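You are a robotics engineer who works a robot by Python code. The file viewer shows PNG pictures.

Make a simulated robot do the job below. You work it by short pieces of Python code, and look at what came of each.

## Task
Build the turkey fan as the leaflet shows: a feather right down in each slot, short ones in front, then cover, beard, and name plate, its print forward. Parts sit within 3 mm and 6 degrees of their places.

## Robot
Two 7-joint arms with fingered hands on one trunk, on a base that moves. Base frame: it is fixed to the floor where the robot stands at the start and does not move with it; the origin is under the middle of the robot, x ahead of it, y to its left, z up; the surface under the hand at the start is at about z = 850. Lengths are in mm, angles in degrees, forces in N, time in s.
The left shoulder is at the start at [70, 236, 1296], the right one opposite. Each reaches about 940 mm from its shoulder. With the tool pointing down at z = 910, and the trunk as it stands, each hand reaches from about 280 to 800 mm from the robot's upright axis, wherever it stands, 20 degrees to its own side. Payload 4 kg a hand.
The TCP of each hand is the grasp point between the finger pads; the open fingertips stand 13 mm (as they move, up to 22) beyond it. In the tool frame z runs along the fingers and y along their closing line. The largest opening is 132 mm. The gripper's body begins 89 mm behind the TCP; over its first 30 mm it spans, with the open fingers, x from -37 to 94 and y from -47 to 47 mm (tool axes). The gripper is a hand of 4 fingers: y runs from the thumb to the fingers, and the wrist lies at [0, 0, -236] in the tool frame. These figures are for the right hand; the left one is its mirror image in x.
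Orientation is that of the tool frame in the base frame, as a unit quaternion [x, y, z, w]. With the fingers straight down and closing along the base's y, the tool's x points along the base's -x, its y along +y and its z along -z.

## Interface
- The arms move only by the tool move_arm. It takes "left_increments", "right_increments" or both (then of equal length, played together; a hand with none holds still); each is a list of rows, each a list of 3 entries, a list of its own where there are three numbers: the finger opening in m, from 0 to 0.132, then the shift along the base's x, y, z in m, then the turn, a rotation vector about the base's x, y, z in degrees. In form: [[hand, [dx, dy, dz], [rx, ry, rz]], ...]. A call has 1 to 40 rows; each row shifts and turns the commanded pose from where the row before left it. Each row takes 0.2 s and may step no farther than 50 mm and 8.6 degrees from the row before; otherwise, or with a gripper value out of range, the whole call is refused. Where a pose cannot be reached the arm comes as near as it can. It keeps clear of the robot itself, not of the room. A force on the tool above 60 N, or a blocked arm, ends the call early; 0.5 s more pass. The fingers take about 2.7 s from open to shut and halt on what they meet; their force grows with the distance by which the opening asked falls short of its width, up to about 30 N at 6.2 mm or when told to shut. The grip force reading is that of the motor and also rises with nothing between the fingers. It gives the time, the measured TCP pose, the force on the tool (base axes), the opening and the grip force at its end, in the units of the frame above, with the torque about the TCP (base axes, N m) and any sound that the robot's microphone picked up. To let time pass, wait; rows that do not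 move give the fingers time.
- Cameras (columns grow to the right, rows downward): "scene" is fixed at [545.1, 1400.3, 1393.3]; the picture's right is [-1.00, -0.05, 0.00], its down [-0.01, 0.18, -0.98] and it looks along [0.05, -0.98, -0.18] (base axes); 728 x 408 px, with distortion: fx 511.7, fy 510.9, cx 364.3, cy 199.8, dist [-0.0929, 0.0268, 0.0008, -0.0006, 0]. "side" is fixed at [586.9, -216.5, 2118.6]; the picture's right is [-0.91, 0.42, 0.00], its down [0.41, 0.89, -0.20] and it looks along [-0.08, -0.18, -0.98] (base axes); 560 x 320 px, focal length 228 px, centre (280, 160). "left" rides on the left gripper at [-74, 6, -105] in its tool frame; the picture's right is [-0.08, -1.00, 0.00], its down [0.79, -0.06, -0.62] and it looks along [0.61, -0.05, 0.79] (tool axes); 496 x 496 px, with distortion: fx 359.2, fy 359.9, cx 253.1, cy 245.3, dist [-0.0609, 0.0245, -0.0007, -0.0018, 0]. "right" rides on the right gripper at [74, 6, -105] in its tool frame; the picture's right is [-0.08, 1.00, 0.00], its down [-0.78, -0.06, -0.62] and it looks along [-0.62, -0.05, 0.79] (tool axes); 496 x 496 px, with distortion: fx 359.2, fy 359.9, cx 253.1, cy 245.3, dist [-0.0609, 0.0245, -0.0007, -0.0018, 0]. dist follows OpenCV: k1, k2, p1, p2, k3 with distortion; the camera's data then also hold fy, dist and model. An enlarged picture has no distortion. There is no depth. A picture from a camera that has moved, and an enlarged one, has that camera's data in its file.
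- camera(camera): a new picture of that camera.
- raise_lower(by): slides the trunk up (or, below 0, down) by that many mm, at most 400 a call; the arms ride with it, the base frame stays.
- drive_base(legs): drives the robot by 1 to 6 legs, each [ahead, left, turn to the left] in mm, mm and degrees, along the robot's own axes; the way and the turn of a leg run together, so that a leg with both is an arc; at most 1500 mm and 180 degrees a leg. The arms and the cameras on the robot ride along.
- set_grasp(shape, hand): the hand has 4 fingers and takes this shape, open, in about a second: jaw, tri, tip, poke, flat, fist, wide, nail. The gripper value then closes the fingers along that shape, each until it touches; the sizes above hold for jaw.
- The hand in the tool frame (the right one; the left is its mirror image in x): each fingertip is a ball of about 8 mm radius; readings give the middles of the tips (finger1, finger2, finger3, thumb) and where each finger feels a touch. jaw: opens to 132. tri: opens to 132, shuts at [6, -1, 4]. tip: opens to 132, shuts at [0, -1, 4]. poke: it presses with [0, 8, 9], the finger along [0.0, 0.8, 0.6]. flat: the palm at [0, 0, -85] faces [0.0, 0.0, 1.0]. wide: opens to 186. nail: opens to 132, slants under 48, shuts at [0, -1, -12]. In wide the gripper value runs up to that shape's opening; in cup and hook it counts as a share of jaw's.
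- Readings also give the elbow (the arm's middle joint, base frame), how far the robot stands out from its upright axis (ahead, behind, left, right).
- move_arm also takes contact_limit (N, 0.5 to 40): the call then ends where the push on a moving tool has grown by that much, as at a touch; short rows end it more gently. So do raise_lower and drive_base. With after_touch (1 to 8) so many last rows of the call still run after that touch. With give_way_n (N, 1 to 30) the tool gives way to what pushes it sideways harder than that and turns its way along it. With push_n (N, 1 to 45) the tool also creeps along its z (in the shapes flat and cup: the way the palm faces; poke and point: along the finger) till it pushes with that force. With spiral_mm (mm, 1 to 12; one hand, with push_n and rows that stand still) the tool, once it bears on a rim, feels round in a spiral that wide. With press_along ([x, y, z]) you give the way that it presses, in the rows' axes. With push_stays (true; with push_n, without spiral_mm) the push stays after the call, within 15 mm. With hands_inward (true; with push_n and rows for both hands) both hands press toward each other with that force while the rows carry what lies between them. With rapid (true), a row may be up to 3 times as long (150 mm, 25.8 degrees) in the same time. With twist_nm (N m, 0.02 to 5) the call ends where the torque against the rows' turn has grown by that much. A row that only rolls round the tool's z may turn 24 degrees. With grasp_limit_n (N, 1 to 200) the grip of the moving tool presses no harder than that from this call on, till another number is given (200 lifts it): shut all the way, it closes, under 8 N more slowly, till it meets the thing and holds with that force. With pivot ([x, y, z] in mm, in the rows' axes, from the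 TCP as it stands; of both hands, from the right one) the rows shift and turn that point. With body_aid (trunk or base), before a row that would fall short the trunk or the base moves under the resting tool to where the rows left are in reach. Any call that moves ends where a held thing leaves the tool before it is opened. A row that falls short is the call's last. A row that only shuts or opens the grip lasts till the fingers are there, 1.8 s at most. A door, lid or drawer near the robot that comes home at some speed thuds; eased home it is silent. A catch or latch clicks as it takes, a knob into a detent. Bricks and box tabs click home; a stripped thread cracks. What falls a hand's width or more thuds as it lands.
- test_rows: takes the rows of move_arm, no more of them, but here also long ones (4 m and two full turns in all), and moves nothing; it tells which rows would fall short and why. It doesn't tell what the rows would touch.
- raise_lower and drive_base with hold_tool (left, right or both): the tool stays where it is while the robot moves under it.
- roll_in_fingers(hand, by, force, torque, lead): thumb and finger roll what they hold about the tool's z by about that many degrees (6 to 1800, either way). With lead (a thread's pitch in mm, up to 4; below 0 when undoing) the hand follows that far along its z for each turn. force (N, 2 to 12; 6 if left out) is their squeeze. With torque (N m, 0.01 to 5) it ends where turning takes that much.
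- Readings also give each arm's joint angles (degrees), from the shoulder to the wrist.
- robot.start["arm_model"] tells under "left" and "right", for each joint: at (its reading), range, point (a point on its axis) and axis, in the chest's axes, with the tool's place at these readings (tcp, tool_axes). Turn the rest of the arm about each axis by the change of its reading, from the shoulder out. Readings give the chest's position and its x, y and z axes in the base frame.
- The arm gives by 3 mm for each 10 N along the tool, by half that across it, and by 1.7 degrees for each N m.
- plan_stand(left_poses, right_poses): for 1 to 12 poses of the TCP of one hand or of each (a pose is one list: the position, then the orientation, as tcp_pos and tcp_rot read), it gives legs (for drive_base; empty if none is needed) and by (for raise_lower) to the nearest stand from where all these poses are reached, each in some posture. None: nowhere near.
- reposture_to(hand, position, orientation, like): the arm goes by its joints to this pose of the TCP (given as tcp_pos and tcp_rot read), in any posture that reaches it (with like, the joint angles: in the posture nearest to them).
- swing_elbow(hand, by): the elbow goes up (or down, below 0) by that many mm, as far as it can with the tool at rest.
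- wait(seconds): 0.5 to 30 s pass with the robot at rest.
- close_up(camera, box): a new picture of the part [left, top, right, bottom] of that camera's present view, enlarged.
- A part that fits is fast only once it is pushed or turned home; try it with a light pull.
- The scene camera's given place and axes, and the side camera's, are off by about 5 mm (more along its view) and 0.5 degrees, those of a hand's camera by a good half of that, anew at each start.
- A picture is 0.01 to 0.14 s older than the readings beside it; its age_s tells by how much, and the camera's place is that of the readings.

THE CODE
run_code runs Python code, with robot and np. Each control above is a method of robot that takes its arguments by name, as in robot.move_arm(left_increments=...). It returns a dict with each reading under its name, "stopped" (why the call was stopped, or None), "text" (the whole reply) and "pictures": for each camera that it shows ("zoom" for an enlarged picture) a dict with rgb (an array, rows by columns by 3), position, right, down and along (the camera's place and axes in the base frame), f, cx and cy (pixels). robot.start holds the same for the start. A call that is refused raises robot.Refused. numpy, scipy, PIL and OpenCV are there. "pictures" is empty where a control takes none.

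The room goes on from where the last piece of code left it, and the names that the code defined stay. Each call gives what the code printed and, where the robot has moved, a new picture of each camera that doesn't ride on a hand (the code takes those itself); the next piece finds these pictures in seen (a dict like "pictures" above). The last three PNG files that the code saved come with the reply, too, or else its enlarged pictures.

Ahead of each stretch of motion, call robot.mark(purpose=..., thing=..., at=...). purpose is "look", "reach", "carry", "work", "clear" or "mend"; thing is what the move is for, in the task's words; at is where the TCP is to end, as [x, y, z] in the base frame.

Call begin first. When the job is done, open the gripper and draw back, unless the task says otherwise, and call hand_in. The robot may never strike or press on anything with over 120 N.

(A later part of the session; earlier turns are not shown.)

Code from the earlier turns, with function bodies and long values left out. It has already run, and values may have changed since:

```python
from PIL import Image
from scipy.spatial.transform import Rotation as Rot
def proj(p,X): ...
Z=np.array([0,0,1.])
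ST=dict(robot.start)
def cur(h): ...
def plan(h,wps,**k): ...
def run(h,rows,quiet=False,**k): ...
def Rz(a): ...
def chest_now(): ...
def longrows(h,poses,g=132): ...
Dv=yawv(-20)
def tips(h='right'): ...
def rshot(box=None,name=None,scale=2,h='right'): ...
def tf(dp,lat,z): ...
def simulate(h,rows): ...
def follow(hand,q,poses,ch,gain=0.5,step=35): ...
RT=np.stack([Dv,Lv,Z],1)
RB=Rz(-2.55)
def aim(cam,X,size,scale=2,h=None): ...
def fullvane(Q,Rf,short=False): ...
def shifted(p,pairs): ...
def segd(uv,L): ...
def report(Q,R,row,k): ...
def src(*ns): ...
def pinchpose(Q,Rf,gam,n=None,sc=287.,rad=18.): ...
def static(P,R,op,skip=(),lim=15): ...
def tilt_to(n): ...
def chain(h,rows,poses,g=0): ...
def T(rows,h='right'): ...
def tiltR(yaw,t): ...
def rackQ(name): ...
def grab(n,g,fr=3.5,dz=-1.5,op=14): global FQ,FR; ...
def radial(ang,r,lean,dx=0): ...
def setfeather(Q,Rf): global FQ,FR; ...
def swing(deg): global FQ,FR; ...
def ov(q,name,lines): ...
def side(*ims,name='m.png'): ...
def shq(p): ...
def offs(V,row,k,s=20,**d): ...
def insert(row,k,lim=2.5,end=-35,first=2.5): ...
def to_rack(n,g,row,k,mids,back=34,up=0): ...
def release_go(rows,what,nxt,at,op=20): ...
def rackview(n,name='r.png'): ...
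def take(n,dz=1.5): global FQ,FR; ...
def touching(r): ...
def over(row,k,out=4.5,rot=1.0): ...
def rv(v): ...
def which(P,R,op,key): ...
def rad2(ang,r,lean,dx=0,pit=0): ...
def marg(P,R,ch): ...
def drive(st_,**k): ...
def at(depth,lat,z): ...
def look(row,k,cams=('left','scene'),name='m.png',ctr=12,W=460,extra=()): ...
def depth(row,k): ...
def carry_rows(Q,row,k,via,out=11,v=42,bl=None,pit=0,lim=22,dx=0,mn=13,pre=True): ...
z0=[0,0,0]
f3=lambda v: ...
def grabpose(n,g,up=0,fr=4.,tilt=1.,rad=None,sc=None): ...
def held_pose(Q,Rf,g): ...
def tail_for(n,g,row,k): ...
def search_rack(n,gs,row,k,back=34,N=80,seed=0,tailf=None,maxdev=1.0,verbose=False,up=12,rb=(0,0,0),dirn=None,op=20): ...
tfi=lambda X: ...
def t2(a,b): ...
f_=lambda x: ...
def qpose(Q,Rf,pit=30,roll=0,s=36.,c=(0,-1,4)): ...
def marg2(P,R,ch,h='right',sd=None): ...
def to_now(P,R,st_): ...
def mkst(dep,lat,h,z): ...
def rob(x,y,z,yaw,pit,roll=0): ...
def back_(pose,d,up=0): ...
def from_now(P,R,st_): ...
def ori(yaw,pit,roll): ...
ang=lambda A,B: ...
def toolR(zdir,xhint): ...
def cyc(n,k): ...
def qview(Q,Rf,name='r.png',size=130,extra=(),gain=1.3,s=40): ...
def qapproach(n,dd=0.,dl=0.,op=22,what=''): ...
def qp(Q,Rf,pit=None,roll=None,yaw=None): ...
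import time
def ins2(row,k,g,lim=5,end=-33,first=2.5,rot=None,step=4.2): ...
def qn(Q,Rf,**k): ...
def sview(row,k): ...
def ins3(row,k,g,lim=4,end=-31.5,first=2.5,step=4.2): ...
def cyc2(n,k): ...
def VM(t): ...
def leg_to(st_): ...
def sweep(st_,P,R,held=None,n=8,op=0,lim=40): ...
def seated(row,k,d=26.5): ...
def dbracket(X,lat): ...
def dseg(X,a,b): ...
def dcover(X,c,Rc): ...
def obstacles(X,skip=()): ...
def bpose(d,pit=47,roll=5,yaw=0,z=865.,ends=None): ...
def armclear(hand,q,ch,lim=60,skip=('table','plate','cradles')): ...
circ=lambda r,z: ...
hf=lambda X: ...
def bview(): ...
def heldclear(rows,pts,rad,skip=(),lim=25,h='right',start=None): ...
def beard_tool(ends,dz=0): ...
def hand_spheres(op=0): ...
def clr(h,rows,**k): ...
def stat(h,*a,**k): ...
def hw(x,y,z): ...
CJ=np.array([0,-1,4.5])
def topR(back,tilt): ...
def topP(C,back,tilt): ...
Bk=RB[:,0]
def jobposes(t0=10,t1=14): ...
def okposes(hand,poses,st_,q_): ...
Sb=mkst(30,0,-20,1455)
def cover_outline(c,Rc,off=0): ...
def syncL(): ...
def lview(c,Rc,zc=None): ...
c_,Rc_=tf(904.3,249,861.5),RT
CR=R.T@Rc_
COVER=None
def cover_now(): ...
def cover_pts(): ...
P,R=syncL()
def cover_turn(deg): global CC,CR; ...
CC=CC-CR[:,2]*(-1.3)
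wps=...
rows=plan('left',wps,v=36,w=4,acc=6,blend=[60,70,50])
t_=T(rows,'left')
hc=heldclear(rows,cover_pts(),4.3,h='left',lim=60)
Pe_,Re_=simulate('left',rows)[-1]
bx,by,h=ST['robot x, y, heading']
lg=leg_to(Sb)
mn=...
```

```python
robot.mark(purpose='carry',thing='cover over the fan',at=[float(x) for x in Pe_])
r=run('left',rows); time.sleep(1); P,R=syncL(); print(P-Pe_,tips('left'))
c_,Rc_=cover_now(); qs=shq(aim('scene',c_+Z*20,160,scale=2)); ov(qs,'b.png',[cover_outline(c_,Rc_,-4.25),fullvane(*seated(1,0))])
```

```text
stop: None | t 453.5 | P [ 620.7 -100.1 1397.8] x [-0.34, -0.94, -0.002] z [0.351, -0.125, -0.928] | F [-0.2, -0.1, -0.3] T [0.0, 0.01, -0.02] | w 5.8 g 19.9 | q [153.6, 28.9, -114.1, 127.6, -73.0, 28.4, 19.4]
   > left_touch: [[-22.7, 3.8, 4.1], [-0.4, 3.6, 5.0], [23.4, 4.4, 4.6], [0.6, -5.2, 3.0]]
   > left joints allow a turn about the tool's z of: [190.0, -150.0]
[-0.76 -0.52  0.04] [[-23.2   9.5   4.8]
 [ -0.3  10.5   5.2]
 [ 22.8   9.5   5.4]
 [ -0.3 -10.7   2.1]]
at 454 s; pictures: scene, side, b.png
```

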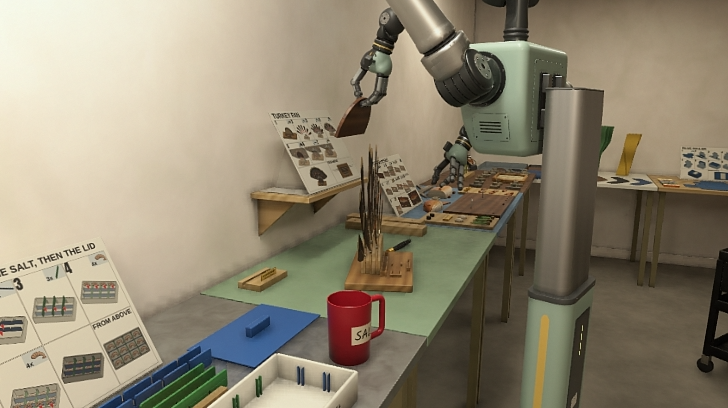

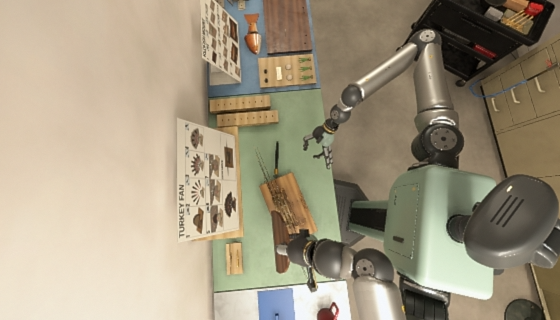

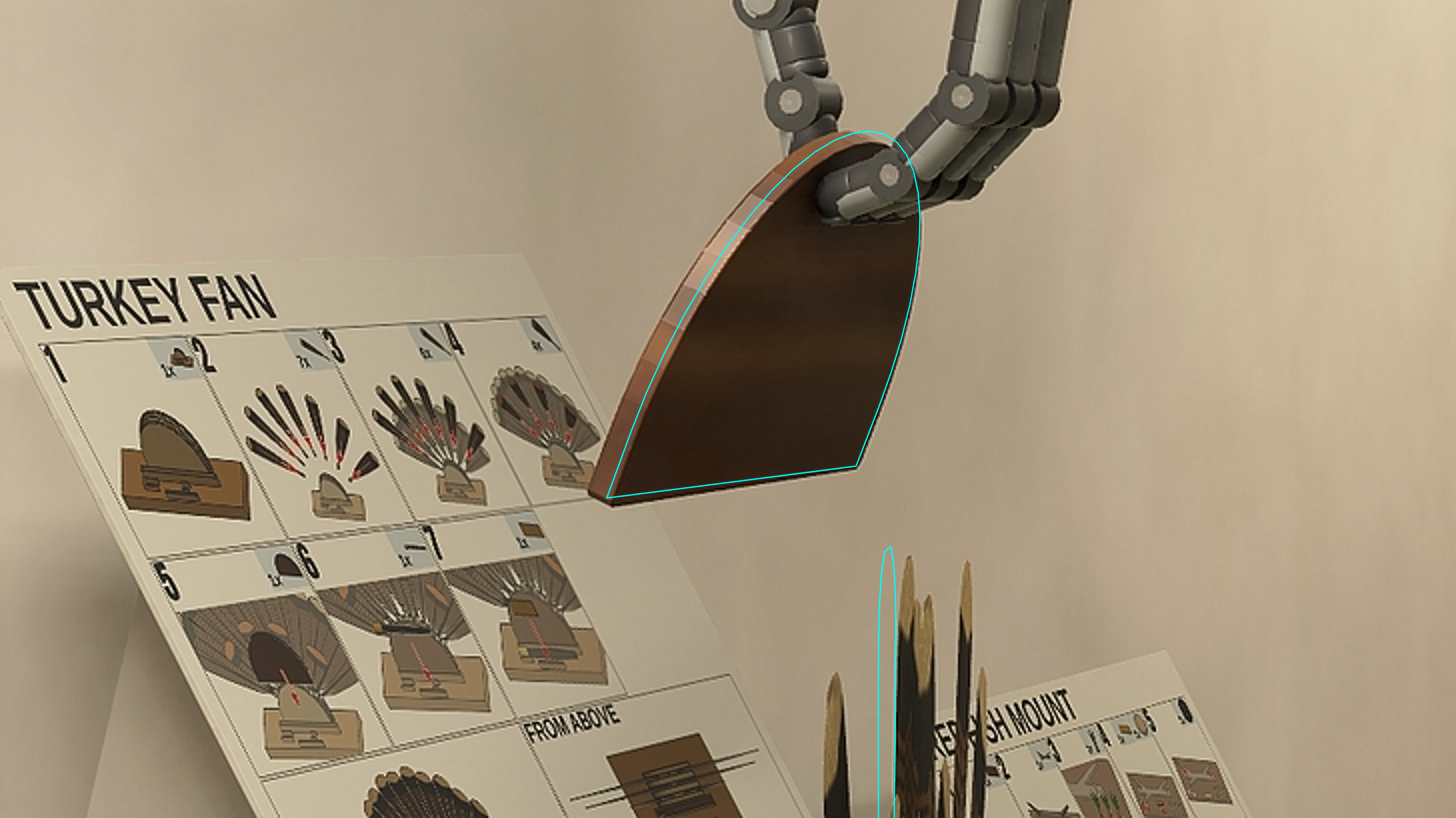

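```python
robot.mark(purpose='carry',thing='cover to the front of the fan',at=[500.,-28.,1398.])
r=drive(Sb); time.sleep(1.5); P,R=syncL(); print(P,ST['left_joint angles'],ST['left_elbow'])
GRV=hw(-57.85,0.9,875.)
def coverR(lean): return rv(-RB[:,1]*lean)@RB
def tool_cover(c,Rc): R=Rc@CR.T; return c-R@CC,R
def gpose(up,lean,dx=0):
    """bottom edge 'up' above the groove's floor; the cover crosses the groove's mouth at its middle"""
    Rc=coverR(lean); c=GRV+Z*up+Bk*(dx+max(0,min(17.5-up,17.5))*np.tan(np.radians(lean))/2); return tool_cover(c,Rc)
for lean in(5,6,7,8,9):
    print(lean,stat('left',*gpose(9,lean),7,lim=12),stat('left',*gpose(20,lean),7,lim=12))
Ph,Rh=gpose(27,8)
wps=[(*topP(hw(-135,40,1270),Bk,14),0),(Ph+Z*70-Bk*38,Rh,0,24),(Ph,Rh,0,10)]
rows=plan('left',wps,v=34,w=4,acc=6,blend=[60,45]); print(T(rows,'left')); print(clr('left',rows,lim=30),heldclear(rows,cover_pts(),4.3,h='left',lim=40))
o=follow('left',ST['left_joint angles'],simulate('left',rows),chest_now())
for x in o[1::3]+[o[-1]]: print(x[0].round(0),np.round(x[1:4],0),x[4].round(0),armclear('left',x[0],chest_now()))
```

```text
stop: None | t 455.5 | P [ 336.9 -358.1 1121.1] x [-0.587, -0.558, -0.586] z [0.439, 0.389, -0.81] | F [0.0, 0.3, 0.6] T [-0.01, 0.01, -0.02] | w 34.8 g 0.0 | q [76.3, 85.2, -93.5, 135.4, -43.6, -3.3, -19.3]
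   > left_touch: [[-23.8, 4.8, 4.7], [0.2, 3.9, 5.8], [23.9, 3.8, 5.2], [-0.5, -5.6, 3.7]]
  base [26.5, -11.4, -19.9] [28.1, -14.7, 1452.9]
[ 496.04  -28.52 1399.97] [153.7, 29.2, -114.1, 128.0, -72.9, 27.9, 19.7] [360.4, 271.0, 1730.3]
5 {'hub': 1.8, (2, -0.5): 7.0, (2, 0.5): 6.9, (3, 0.5): 1.9, (3, -0.5): 1.9} {'hub': 11.9, (2, -0.5): 6.8, (2, 0.5): 6.7, (3, 0.5): 3.5, (3, -0.5): 3.5}
6 {'hub': 3.0, (2, -0.5): 8.7, (2, 0.5): 8.6, (3, 0.5): 4.8, (3, -0.5): 4.8} {(2, -0.5): 8.7, (2, 0.5): 8.7, (3, 0.5): 6.4, (3, -0.5): 6.4}
7 {'hub': 4.2, (2, -0.5): 10.6, (2, 0.5): 10.5, (3, 0.5): 6.3, (3, -0.5): 6.5} {(2, -0.5): 10.8, (2, 0.5): 10.7, (3, 0.5): 6.7, (3, -0.5): 6.9}
8 {'hub': 5.6, (3, 0.5): 6.6, (3, -0.5): 6.8} {(3, 0.5): 7.1, (3, -0.5): 7.2}
9 {'hub': 6.9, (3, 0.5): 7.2, (3, -0.5): 7.4} {(3, 0.5): 7.8, (3, -0.5): 7.9}
24 rows: every row is in reach
{('hand', (3, 0.5)): (7.6, 24), ('hand', (3, -0.5)): (7.7, 24), ('hand', (2, -0.5)): (14.2, 24), ('hand', (2, 0.5)): (14.2, 24), ('hand', 'hub'): (21.7, 24), ('hand', (1, 0)): (28.2, 24)} {'hub': (7.0, 24), (3, 1.5): (20.7, 24), (3, 0.5): (26.6, 24), (3, -0.5): (27.3, 24), (3, -1.5): (20.5, 24), 'cradles': (7.2, 24), 'plate': (25.2, 24), (2, -2.5): (38.3, 24), (2, 2.5): (38.3, 24)}
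[ 154.   26. -116.  127.  -69.   28.   22.] [ 0. 14. 75.] [ 362.  252. 1738.] {}
[ 147.   19. -117.  124.  -64.   25.   27.] [ 0. 19. 63.] [ 385.  200. 1729.] {}
[ 136.   10. -119.  118.  -60.   20.   31.] [ 0. 24. 47.] [ 418.  129. 1693.] {}
[ 126.    6. -122.  112.  -58.   14.   30.] [ 0. 25. 41.] [ 449.   94. 1644.] {}
[ 115.    4. -124.  105.  -58.    8.   26.] [ 0. 23. 39.] [ 474.   73. 1585.] {}
[ 105.    3. -124.   97.  -58.    4.   20.] [ 0. 22. 40.] [ 489.   63. 1529.] {}
[  99.    4. -123.   91.  -59.    1.   15.] [ 0. 23. 42.] [ 495.   64. 1494.] {}
[  95.    4. -122.   86.  -60.   -1.   10.] [ 0. 24. 43.] [ 498.   65. 1466.] {(2, -0.5): 49, (2, 0.5): 45}
[  94.    4. -122.   85.  -60.   -1.    9.] [ 0. 24. 43.] [ 499.   66. 1460.] {(1, 0): 59, (2, -0.5): 46, (2, 0.5): 43}
at 456 s; pictures: scene, side
```

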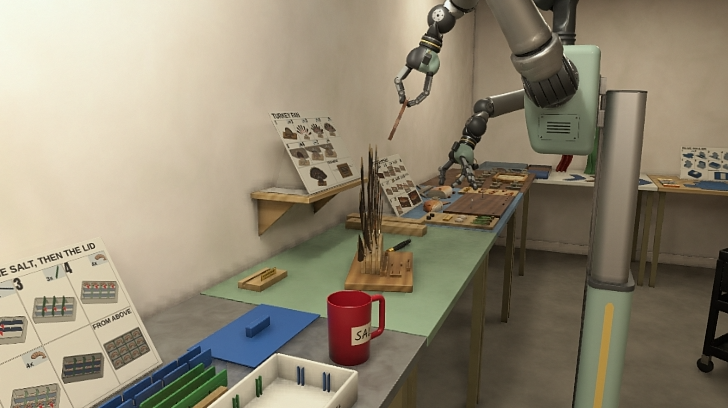

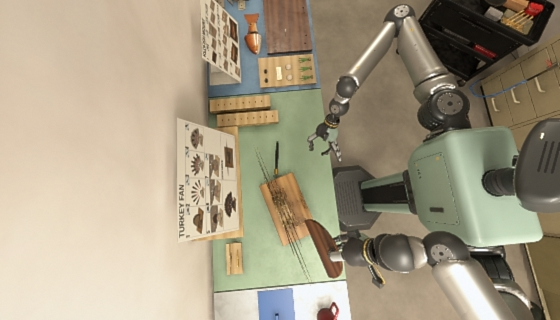

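```python
robot.mark(purpose='carry',thing='cover to its groove',at=[float(x) for x in Ph])
r=run('left',rows); time.sleep(2)
def groove_lines(z=892.5,hx=4.6,hy=99.7): return [np.array([hw(-57.85+a*hx,0.9+b*hy,z) for a,b in[(-1,-1),(1,-1),(1,1),(-1,1),(-1,-1)]])]
def gview():
    P,R=syncL(); c_,Rc_=cover_now(); print('cover bottom',hf(c_).round(1),'rot',Rot.from_matrix(RB.T@Rc_).as_rotvec(degrees=True).round(2))
    qs=shq(aim('scene',hw(-58,0,985),120,scale=2)); a=ov(qs,None,[cover_outline(c_,Rc_,-4.25)]); w=a.shape[1]
    q2=shq(aim('scene',hw(-58,60,900),40,scale=2)); b=ov(q2,None,[]); side(a[:,w//2-300:w//2+300],b[:,w//2-400:w//2+400],name='b.png')
    ql=shq(rshot([0,0,496,496],None,2,'left')); a=ov(ql,None,groove_lines()); Image.fromarray(np.clip(a*1.2,0,255).astype(np.uint8)).save('a.png')
    qr=shq(aim('right',hw(-58,0,900),190,scale=2)); a=ov(qr,None,groove_lines()+[cover_outline(c_,Rc_,-4.25)]); Image.fromarray(np.clip(a[::-1,::-1]*1.5,0,255).astype(np.uint8)).save('c.png'); return qs,q2,ql,qr
qs,q2,ql,qr=gview()
```

```text
stop: None | t 460.8 | P [ 538.  -177.1 1006.3] x [-0.044, -0.999, 0.003] z [0.132, -0.009, -0.991] | F [0.0, -0.3, -0.5] T [-0.02, 0.04, -0.02] | w 6.2 g 19.5 | q [98.5, 2.4, -128.1, 88.5, -54.0, 1.8, 13.5]
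   > left_touch: [[-22.8, 4.2, 3.9], [0.2, 3.8, 4.4], [23.7, 3.5, 5.1], [0.7, -5.5, 2.9]]
   > left joints allow a turn about the tool's z of: [190.0, -170.0]
cover bottom [-56.8   3.3 901.3] rot [-0.12 -7.92  0.04]
at 461 s; pictures: scene, side, b.png, a.png, c.png
```

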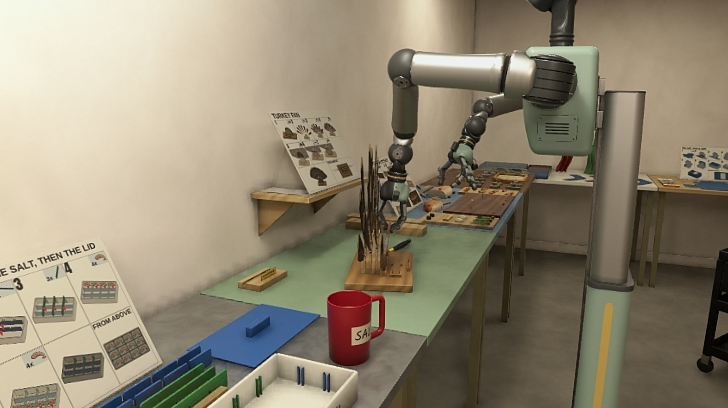

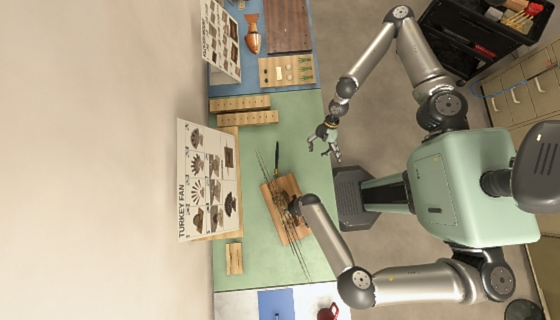

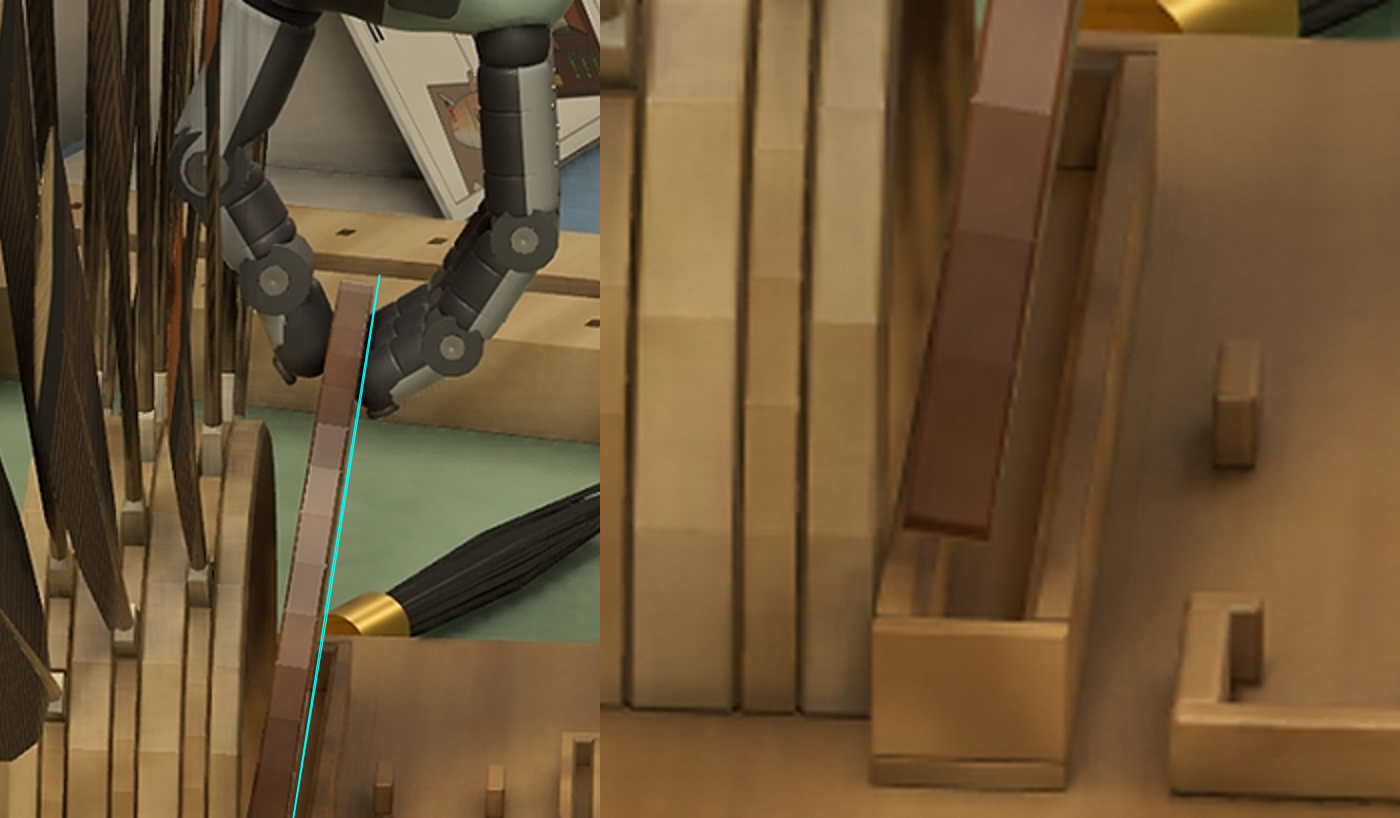

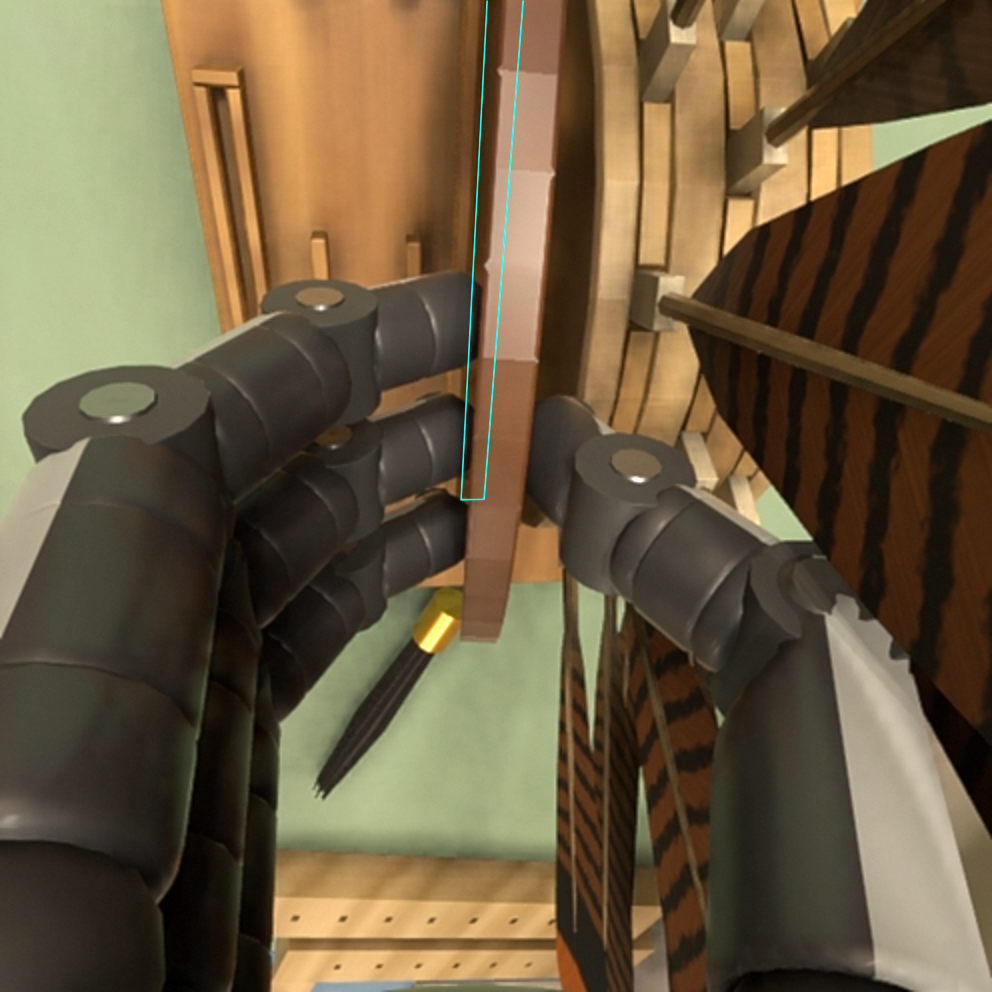

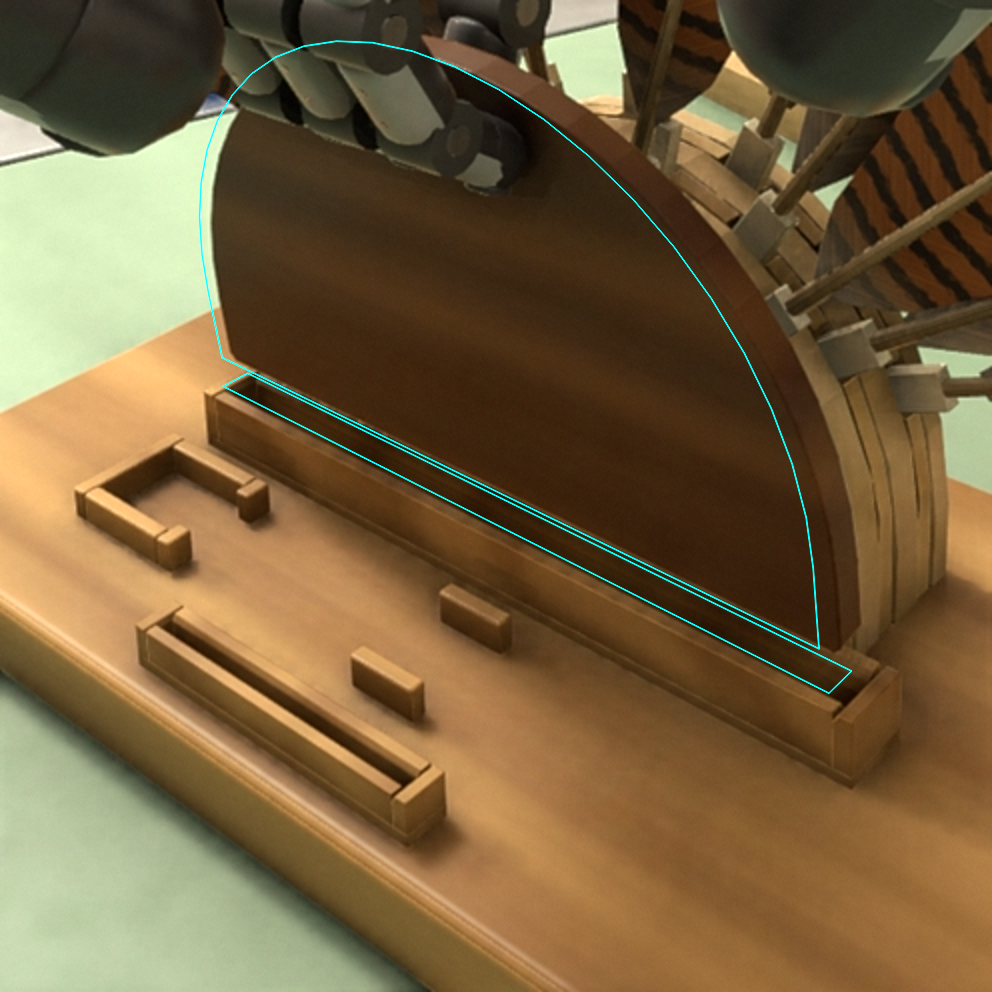

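```python
def gbox(): return [np.array([hw(a,b,z) for a,b in[(-68,-103),(-47.7,-103),(-47.7,104.9),(-68,104.9),(-68,-103)]]) for z in(892.5,872.5)]
def ends_view():
    c_,Rc_=cover_now(); out=[]; ims=[]
    for y in(97,-97):
        q=shq(aim('right',hw(-60,y,896),42,scale=1.4)); out.append(q); a=ov(q,None,gbox()+[cover_outline(c_,Rc_,-4.25)]); ims.append(np.clip(np.hstack([q['rgb'][::-1,::-1]])*1.7,0,255).astype(np.uint8)); ims.append(np.clip(a[::-1,::-1]*1.7,0,255).astype(np.uint8))
    Image.fromarray(np.vstack([np.hstack([ims[0],ims[2]]),np.hstack([ims[1],ims[3]])])).save('a.png'); print(ims[0].shape); return out
E=ends_view(); c_,Rc_=cover_now()
for q,y,gy in zip(E,(98.5,-98.5),(104.9,-103)):
    N=q['rgb'].shape[0]-1; f=lambda X:(N-proj(q,X)[0]).round(0)
    print('cover corner',f(c_+Rc_@[-4.25,y,0]),'groove front top',f(hw(-68,gy,892.5)),'back top',f(hw(-47.7,gy,892.5)),'per mm back/left/up',[(f(hw(-60,y,896)+RB[:,i]*10)-f(hw(-60,y,896)))/10 for i in range(3)])
```

```text
(694, 694, 3)
cover corner [291. 292.] groove front top [215. 392.] back top [388. 302.] per mm back/left/up [array([ 8.5, -4.5]), array([-7.2, -3.6]), array([ -0.8, -10.1])]
cover corner [319. 277.] groove front top [359. 487.] back top [516. 331.] per mm back/left/up [array([ 7.7, -7.4]), array([-12.4,  -6.2]), array([  0.4, -12.4])]
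at 461 s; pictures: a.png
```

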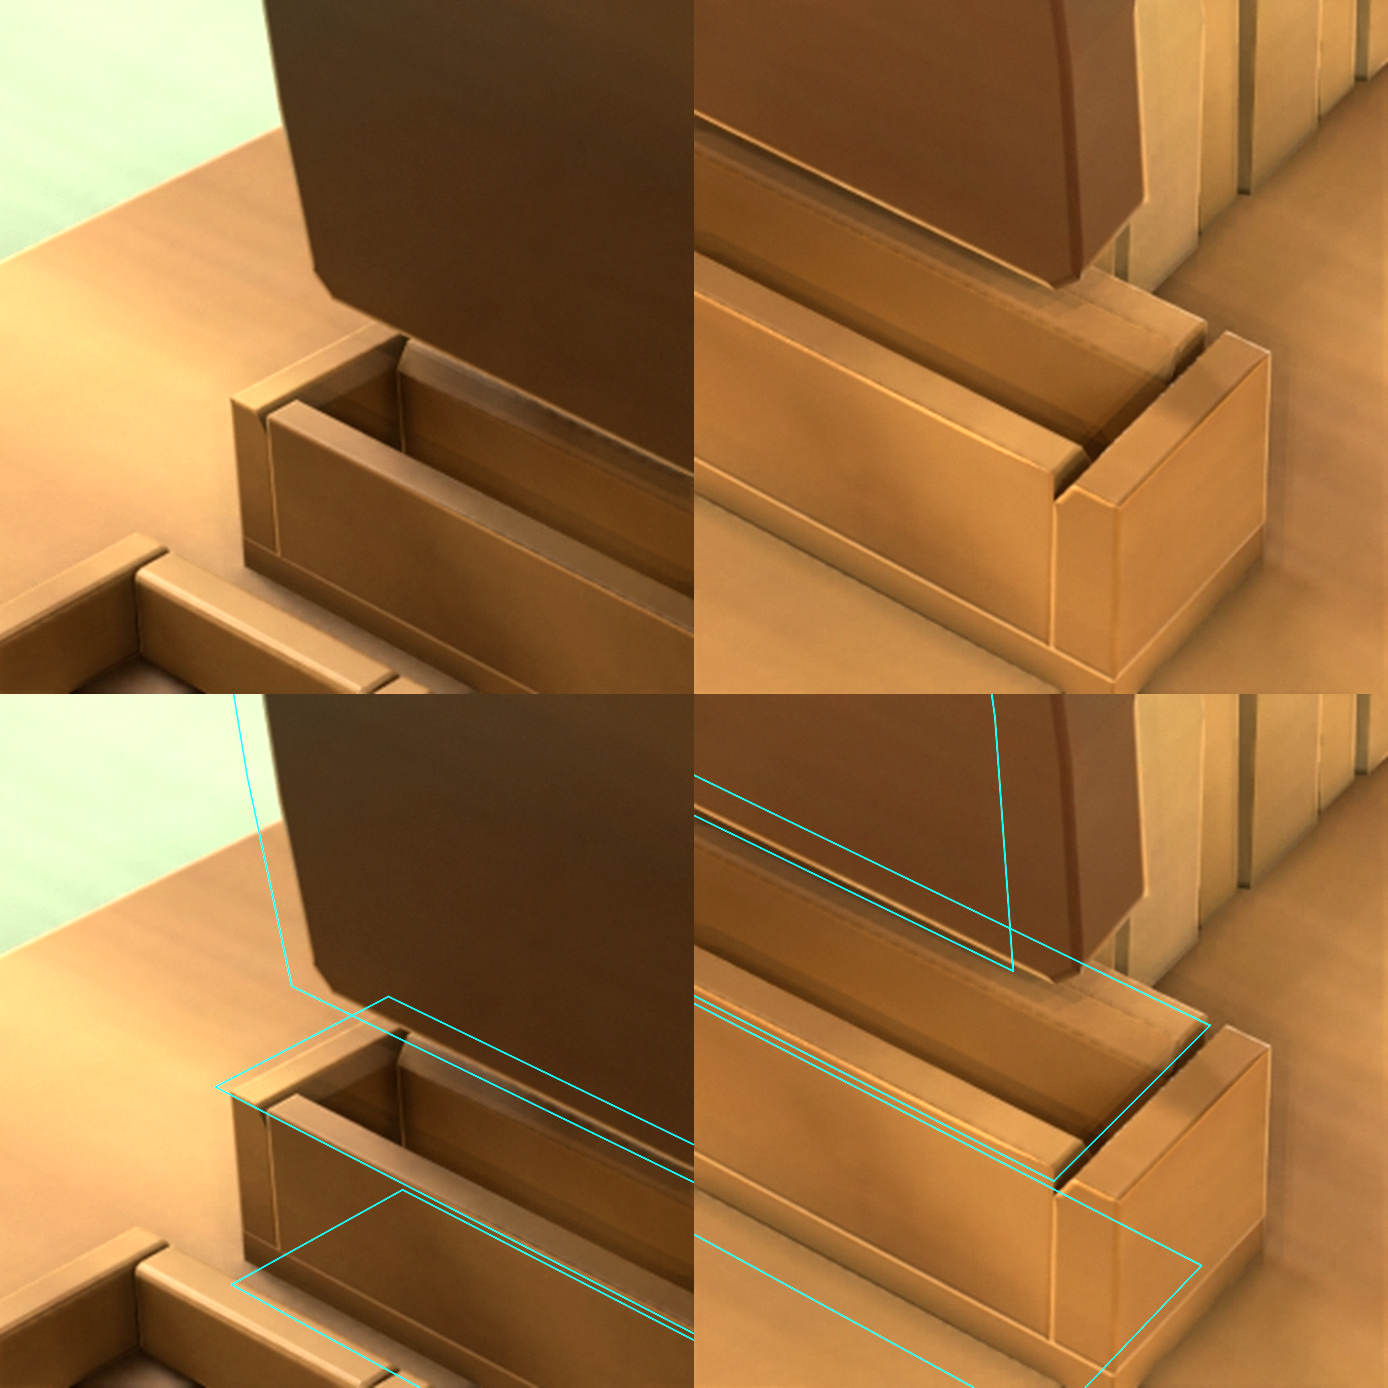

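```python
P,R=syncL(); c_,Rc_=cover_now(); c_=hw(-57.85+3.0,0.9+3.3,892.5+7.8); CC=R.T@(c_-P); CR=R.T@coverR(8.3); print(CC)
P1,R1=gpose(20.5,7.5,dx=0.2); P2,R2=gpose(8,7.5,dx=0.2); print(stat('left',P2,R2,7,lim=14))
dr=Rot.from_matrix(R1@R.T).as_rotvec(degrees=True)
rows=[[0,f3((P1-P)/2),[float(x) for x in dr/2]]]*2+[[0,f3((P2-P1)/4),z0]]*4
robot.mark(purpose='carry',thing='cover into its groove',at=[float(x) for x in P2])
r=run('left',rows,contact_limit=4); time.sleep(2); qs,q2,ql,qr=gview(); E=ends_view()
```

```text
[ -1.54  -2.41 108.5 ]
{'hub': 5.7, (2, -0.5): 11.8, (2, 0.5): 12.4, (3, 0.5): 7.1, (3, -0.5): 6.1}
stop: None | t 462.5 | P [ 536.3 -180.8  989.4] x [-0.044, -0.999, 0.0] z [0.116, -0.005, -0.993] | F [-1.1, 0.1, -1.8] T [0.0, -0.03, 0.01] | w 6.2 g 20.3 | q [96.2, 1.3, -128.8, 85.5, -53.2, 2.3, 12.3]
   > left_touch: [[-23.6, 4.4, 3.9], [0.0, 3.5, 4.6], [22.5, 4.5, 5.0], [0.2, -5.1, 2.6]]
   > left joints allow a turn about the tool's z of: [190.0, -180.0]
cover bottom [-57.4   0.3 883.4] rot [ 0.15 -7.46 -0.01]
(694, 694, 3)
at 463 s; pictures: scene, side, b.png, c.png, a.png
```

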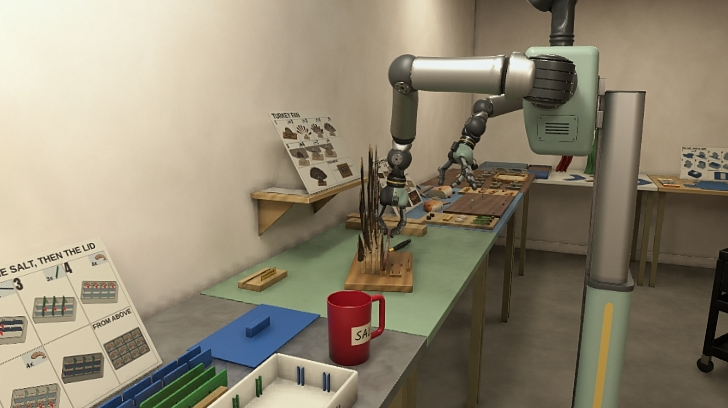

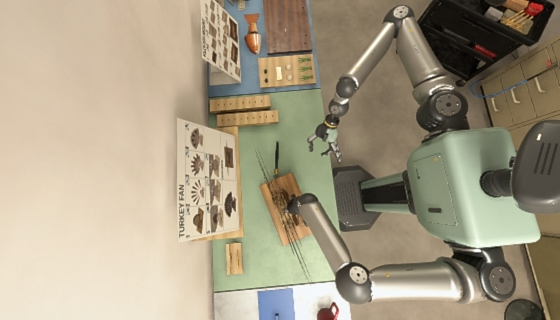

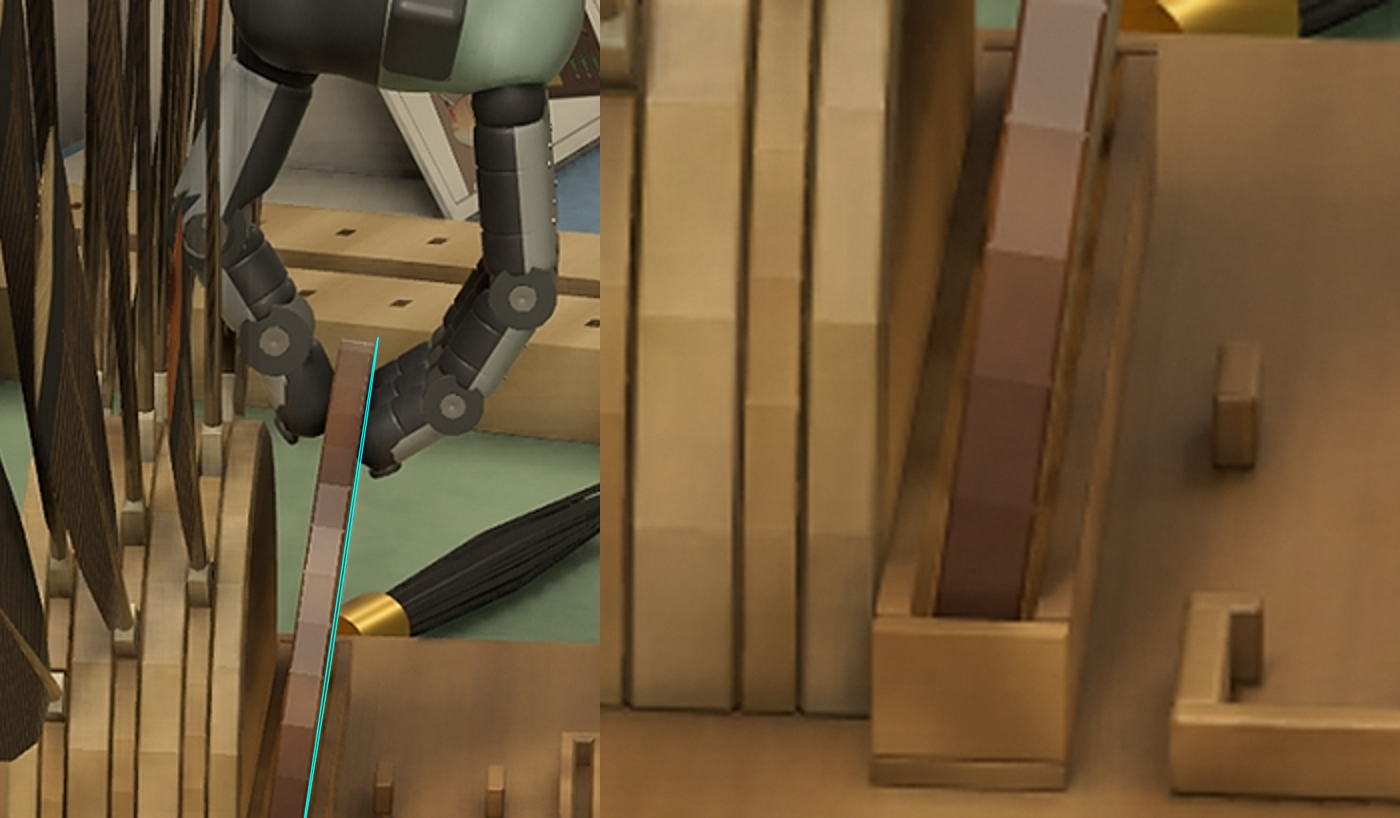

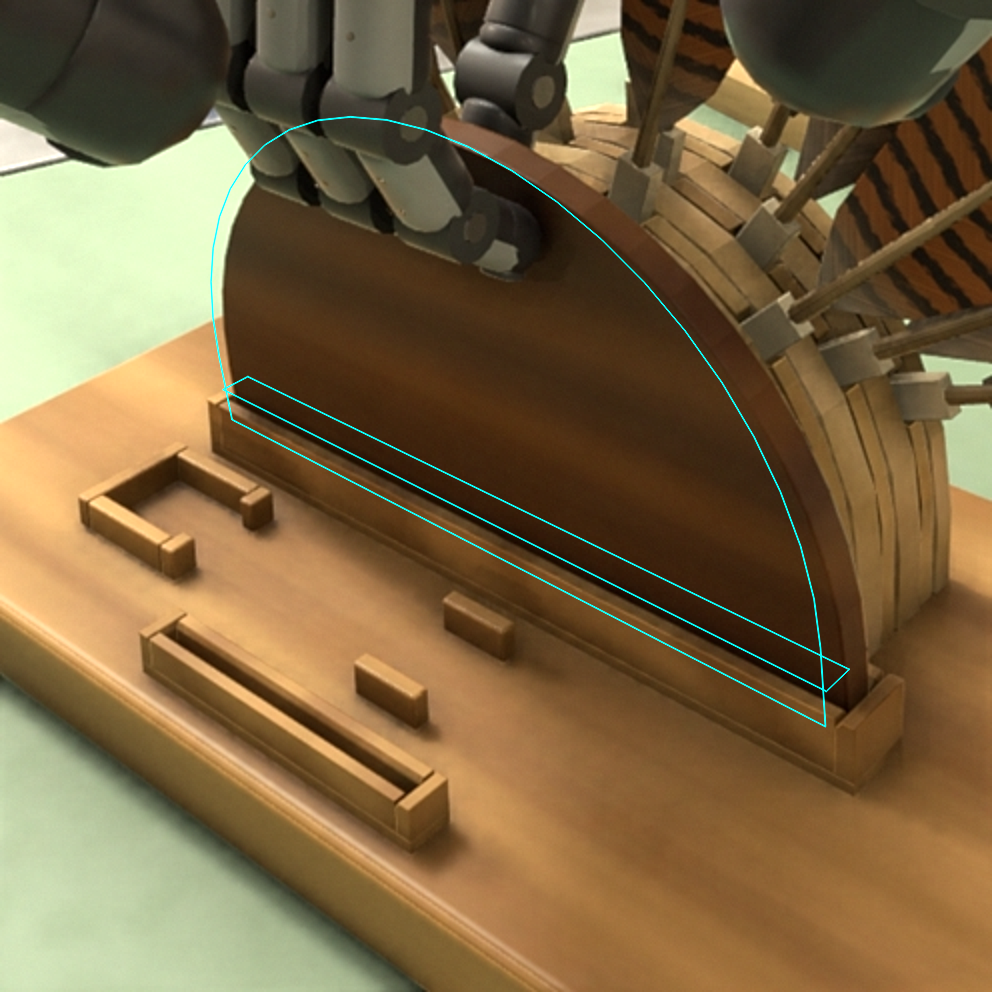

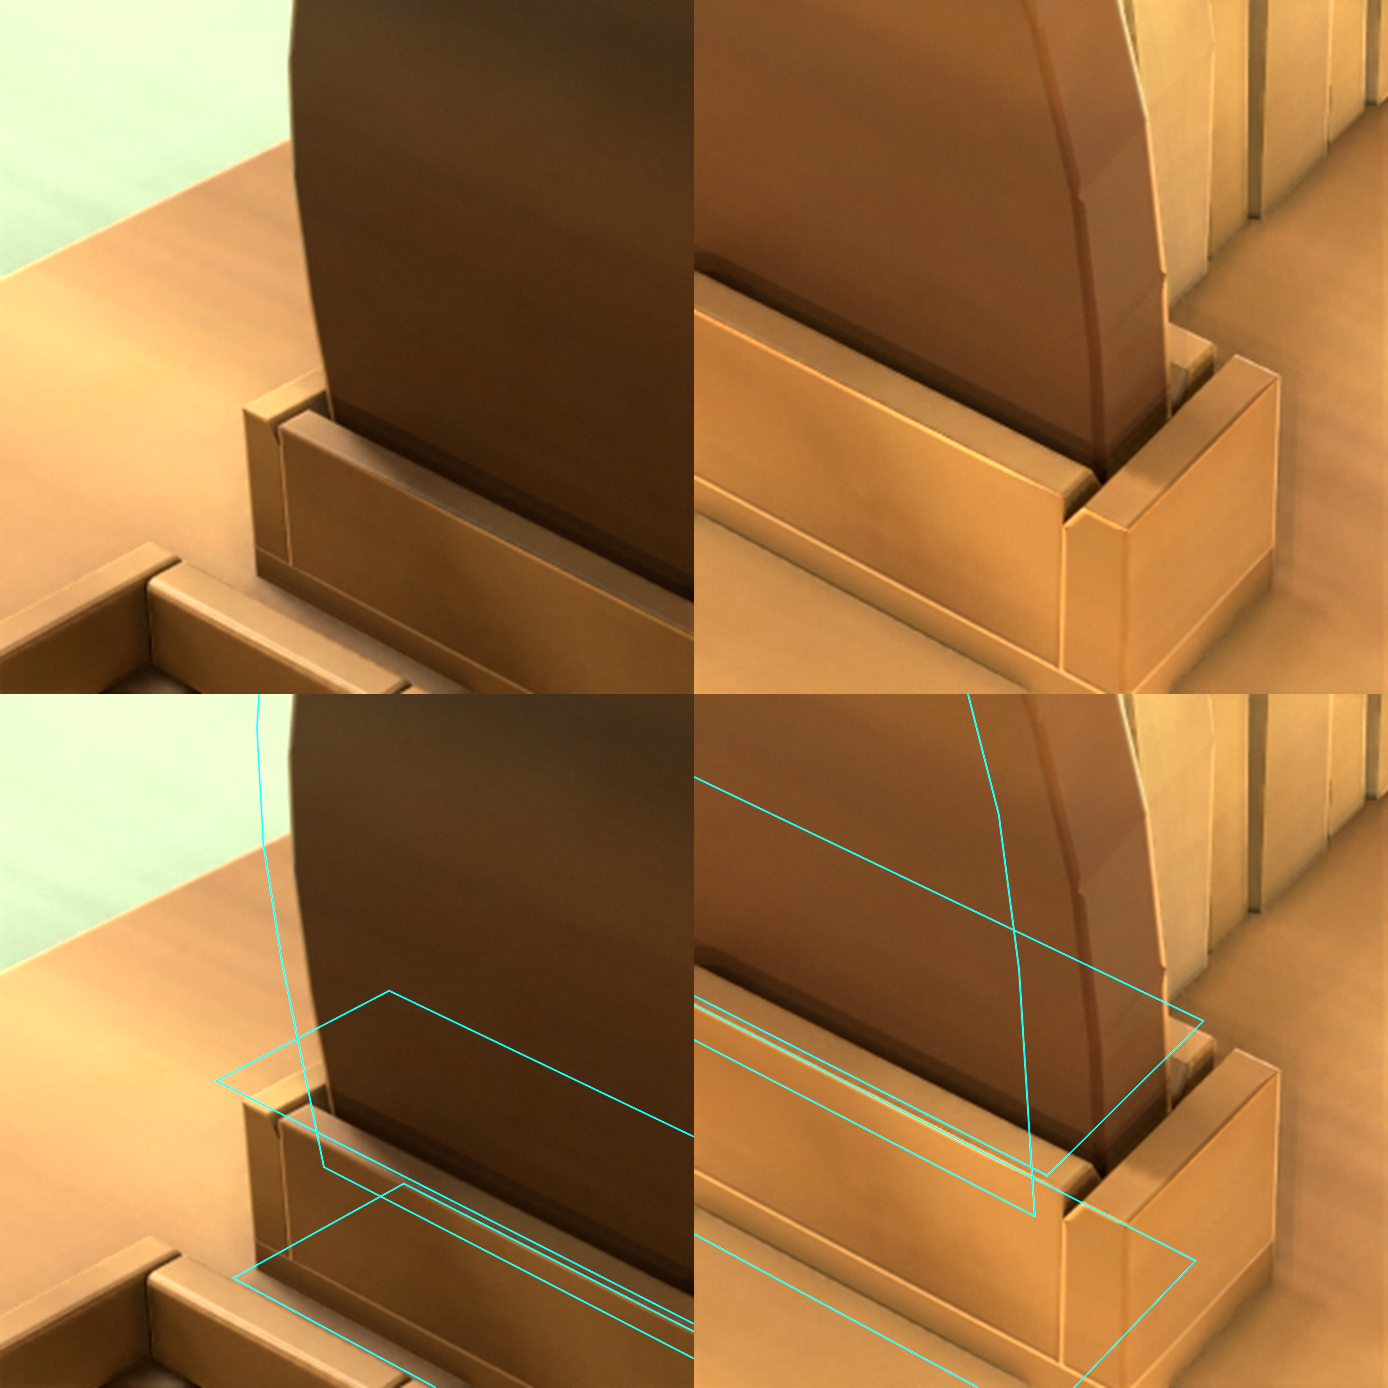

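```python
P,R=syncL(); C=P+R@CJ; R2=rv(-RB[:,1]*13.5)@R; C2=C+Bk*11.5+Z*3.5; P2=C2-R2@CJ; print(stat('left',P2,R2,16,lim=14),T(longrows('left',[(P2,R2)],16),'left'))
dr=Rot.from_matrix(R2@R.T).as_rotvec(degrees=True); w=[.15,.25,.25,.2,.15]
rows=[[0.016,f3((P2-P)*k),[float(x) for x in dr*k]] for k in w]
robot.mark(purpose='work',thing='cover down in its groove',at=[float(x) for x in P2])
r=run('left',[[0.016,z0,z0]]); time.sleep(1); qs,q2,ql,qr=gview()
```

```text
{'hub': 8.2, (2, -0.5): 10.3, (2, 0.5): 12.0, (3, 0.5): 8.3, (3, -0.5): 5.3} 1 rows: every row is in reach
stop: None | t 463.8 | P [ 536.3 -180.8  989.9] x [-0.044, -0.999, 0.0] z [0.119, -0.005, -0.993] | F [0.4, 0.1, -0.6] T [0.01, 0.01, 0.04] | w 13.4 g 0.0 | q [96.3, 1.4, -128.7, 85.6, -53.2, 2.2, 12.3]
   > left_mean force: [0.16, -0.18, -0.41]
   > right_mean force: [-0.06, 0.07, 0.03]
   > left joints allow a turn about the tool's z of: [190.0, -180.0]
cover bottom [-57.3   0.2 884. ] rot [ 0.1  -7.48  0.01]
at 464 s; pictures: scene, side, b.png, a.png, c.png
```

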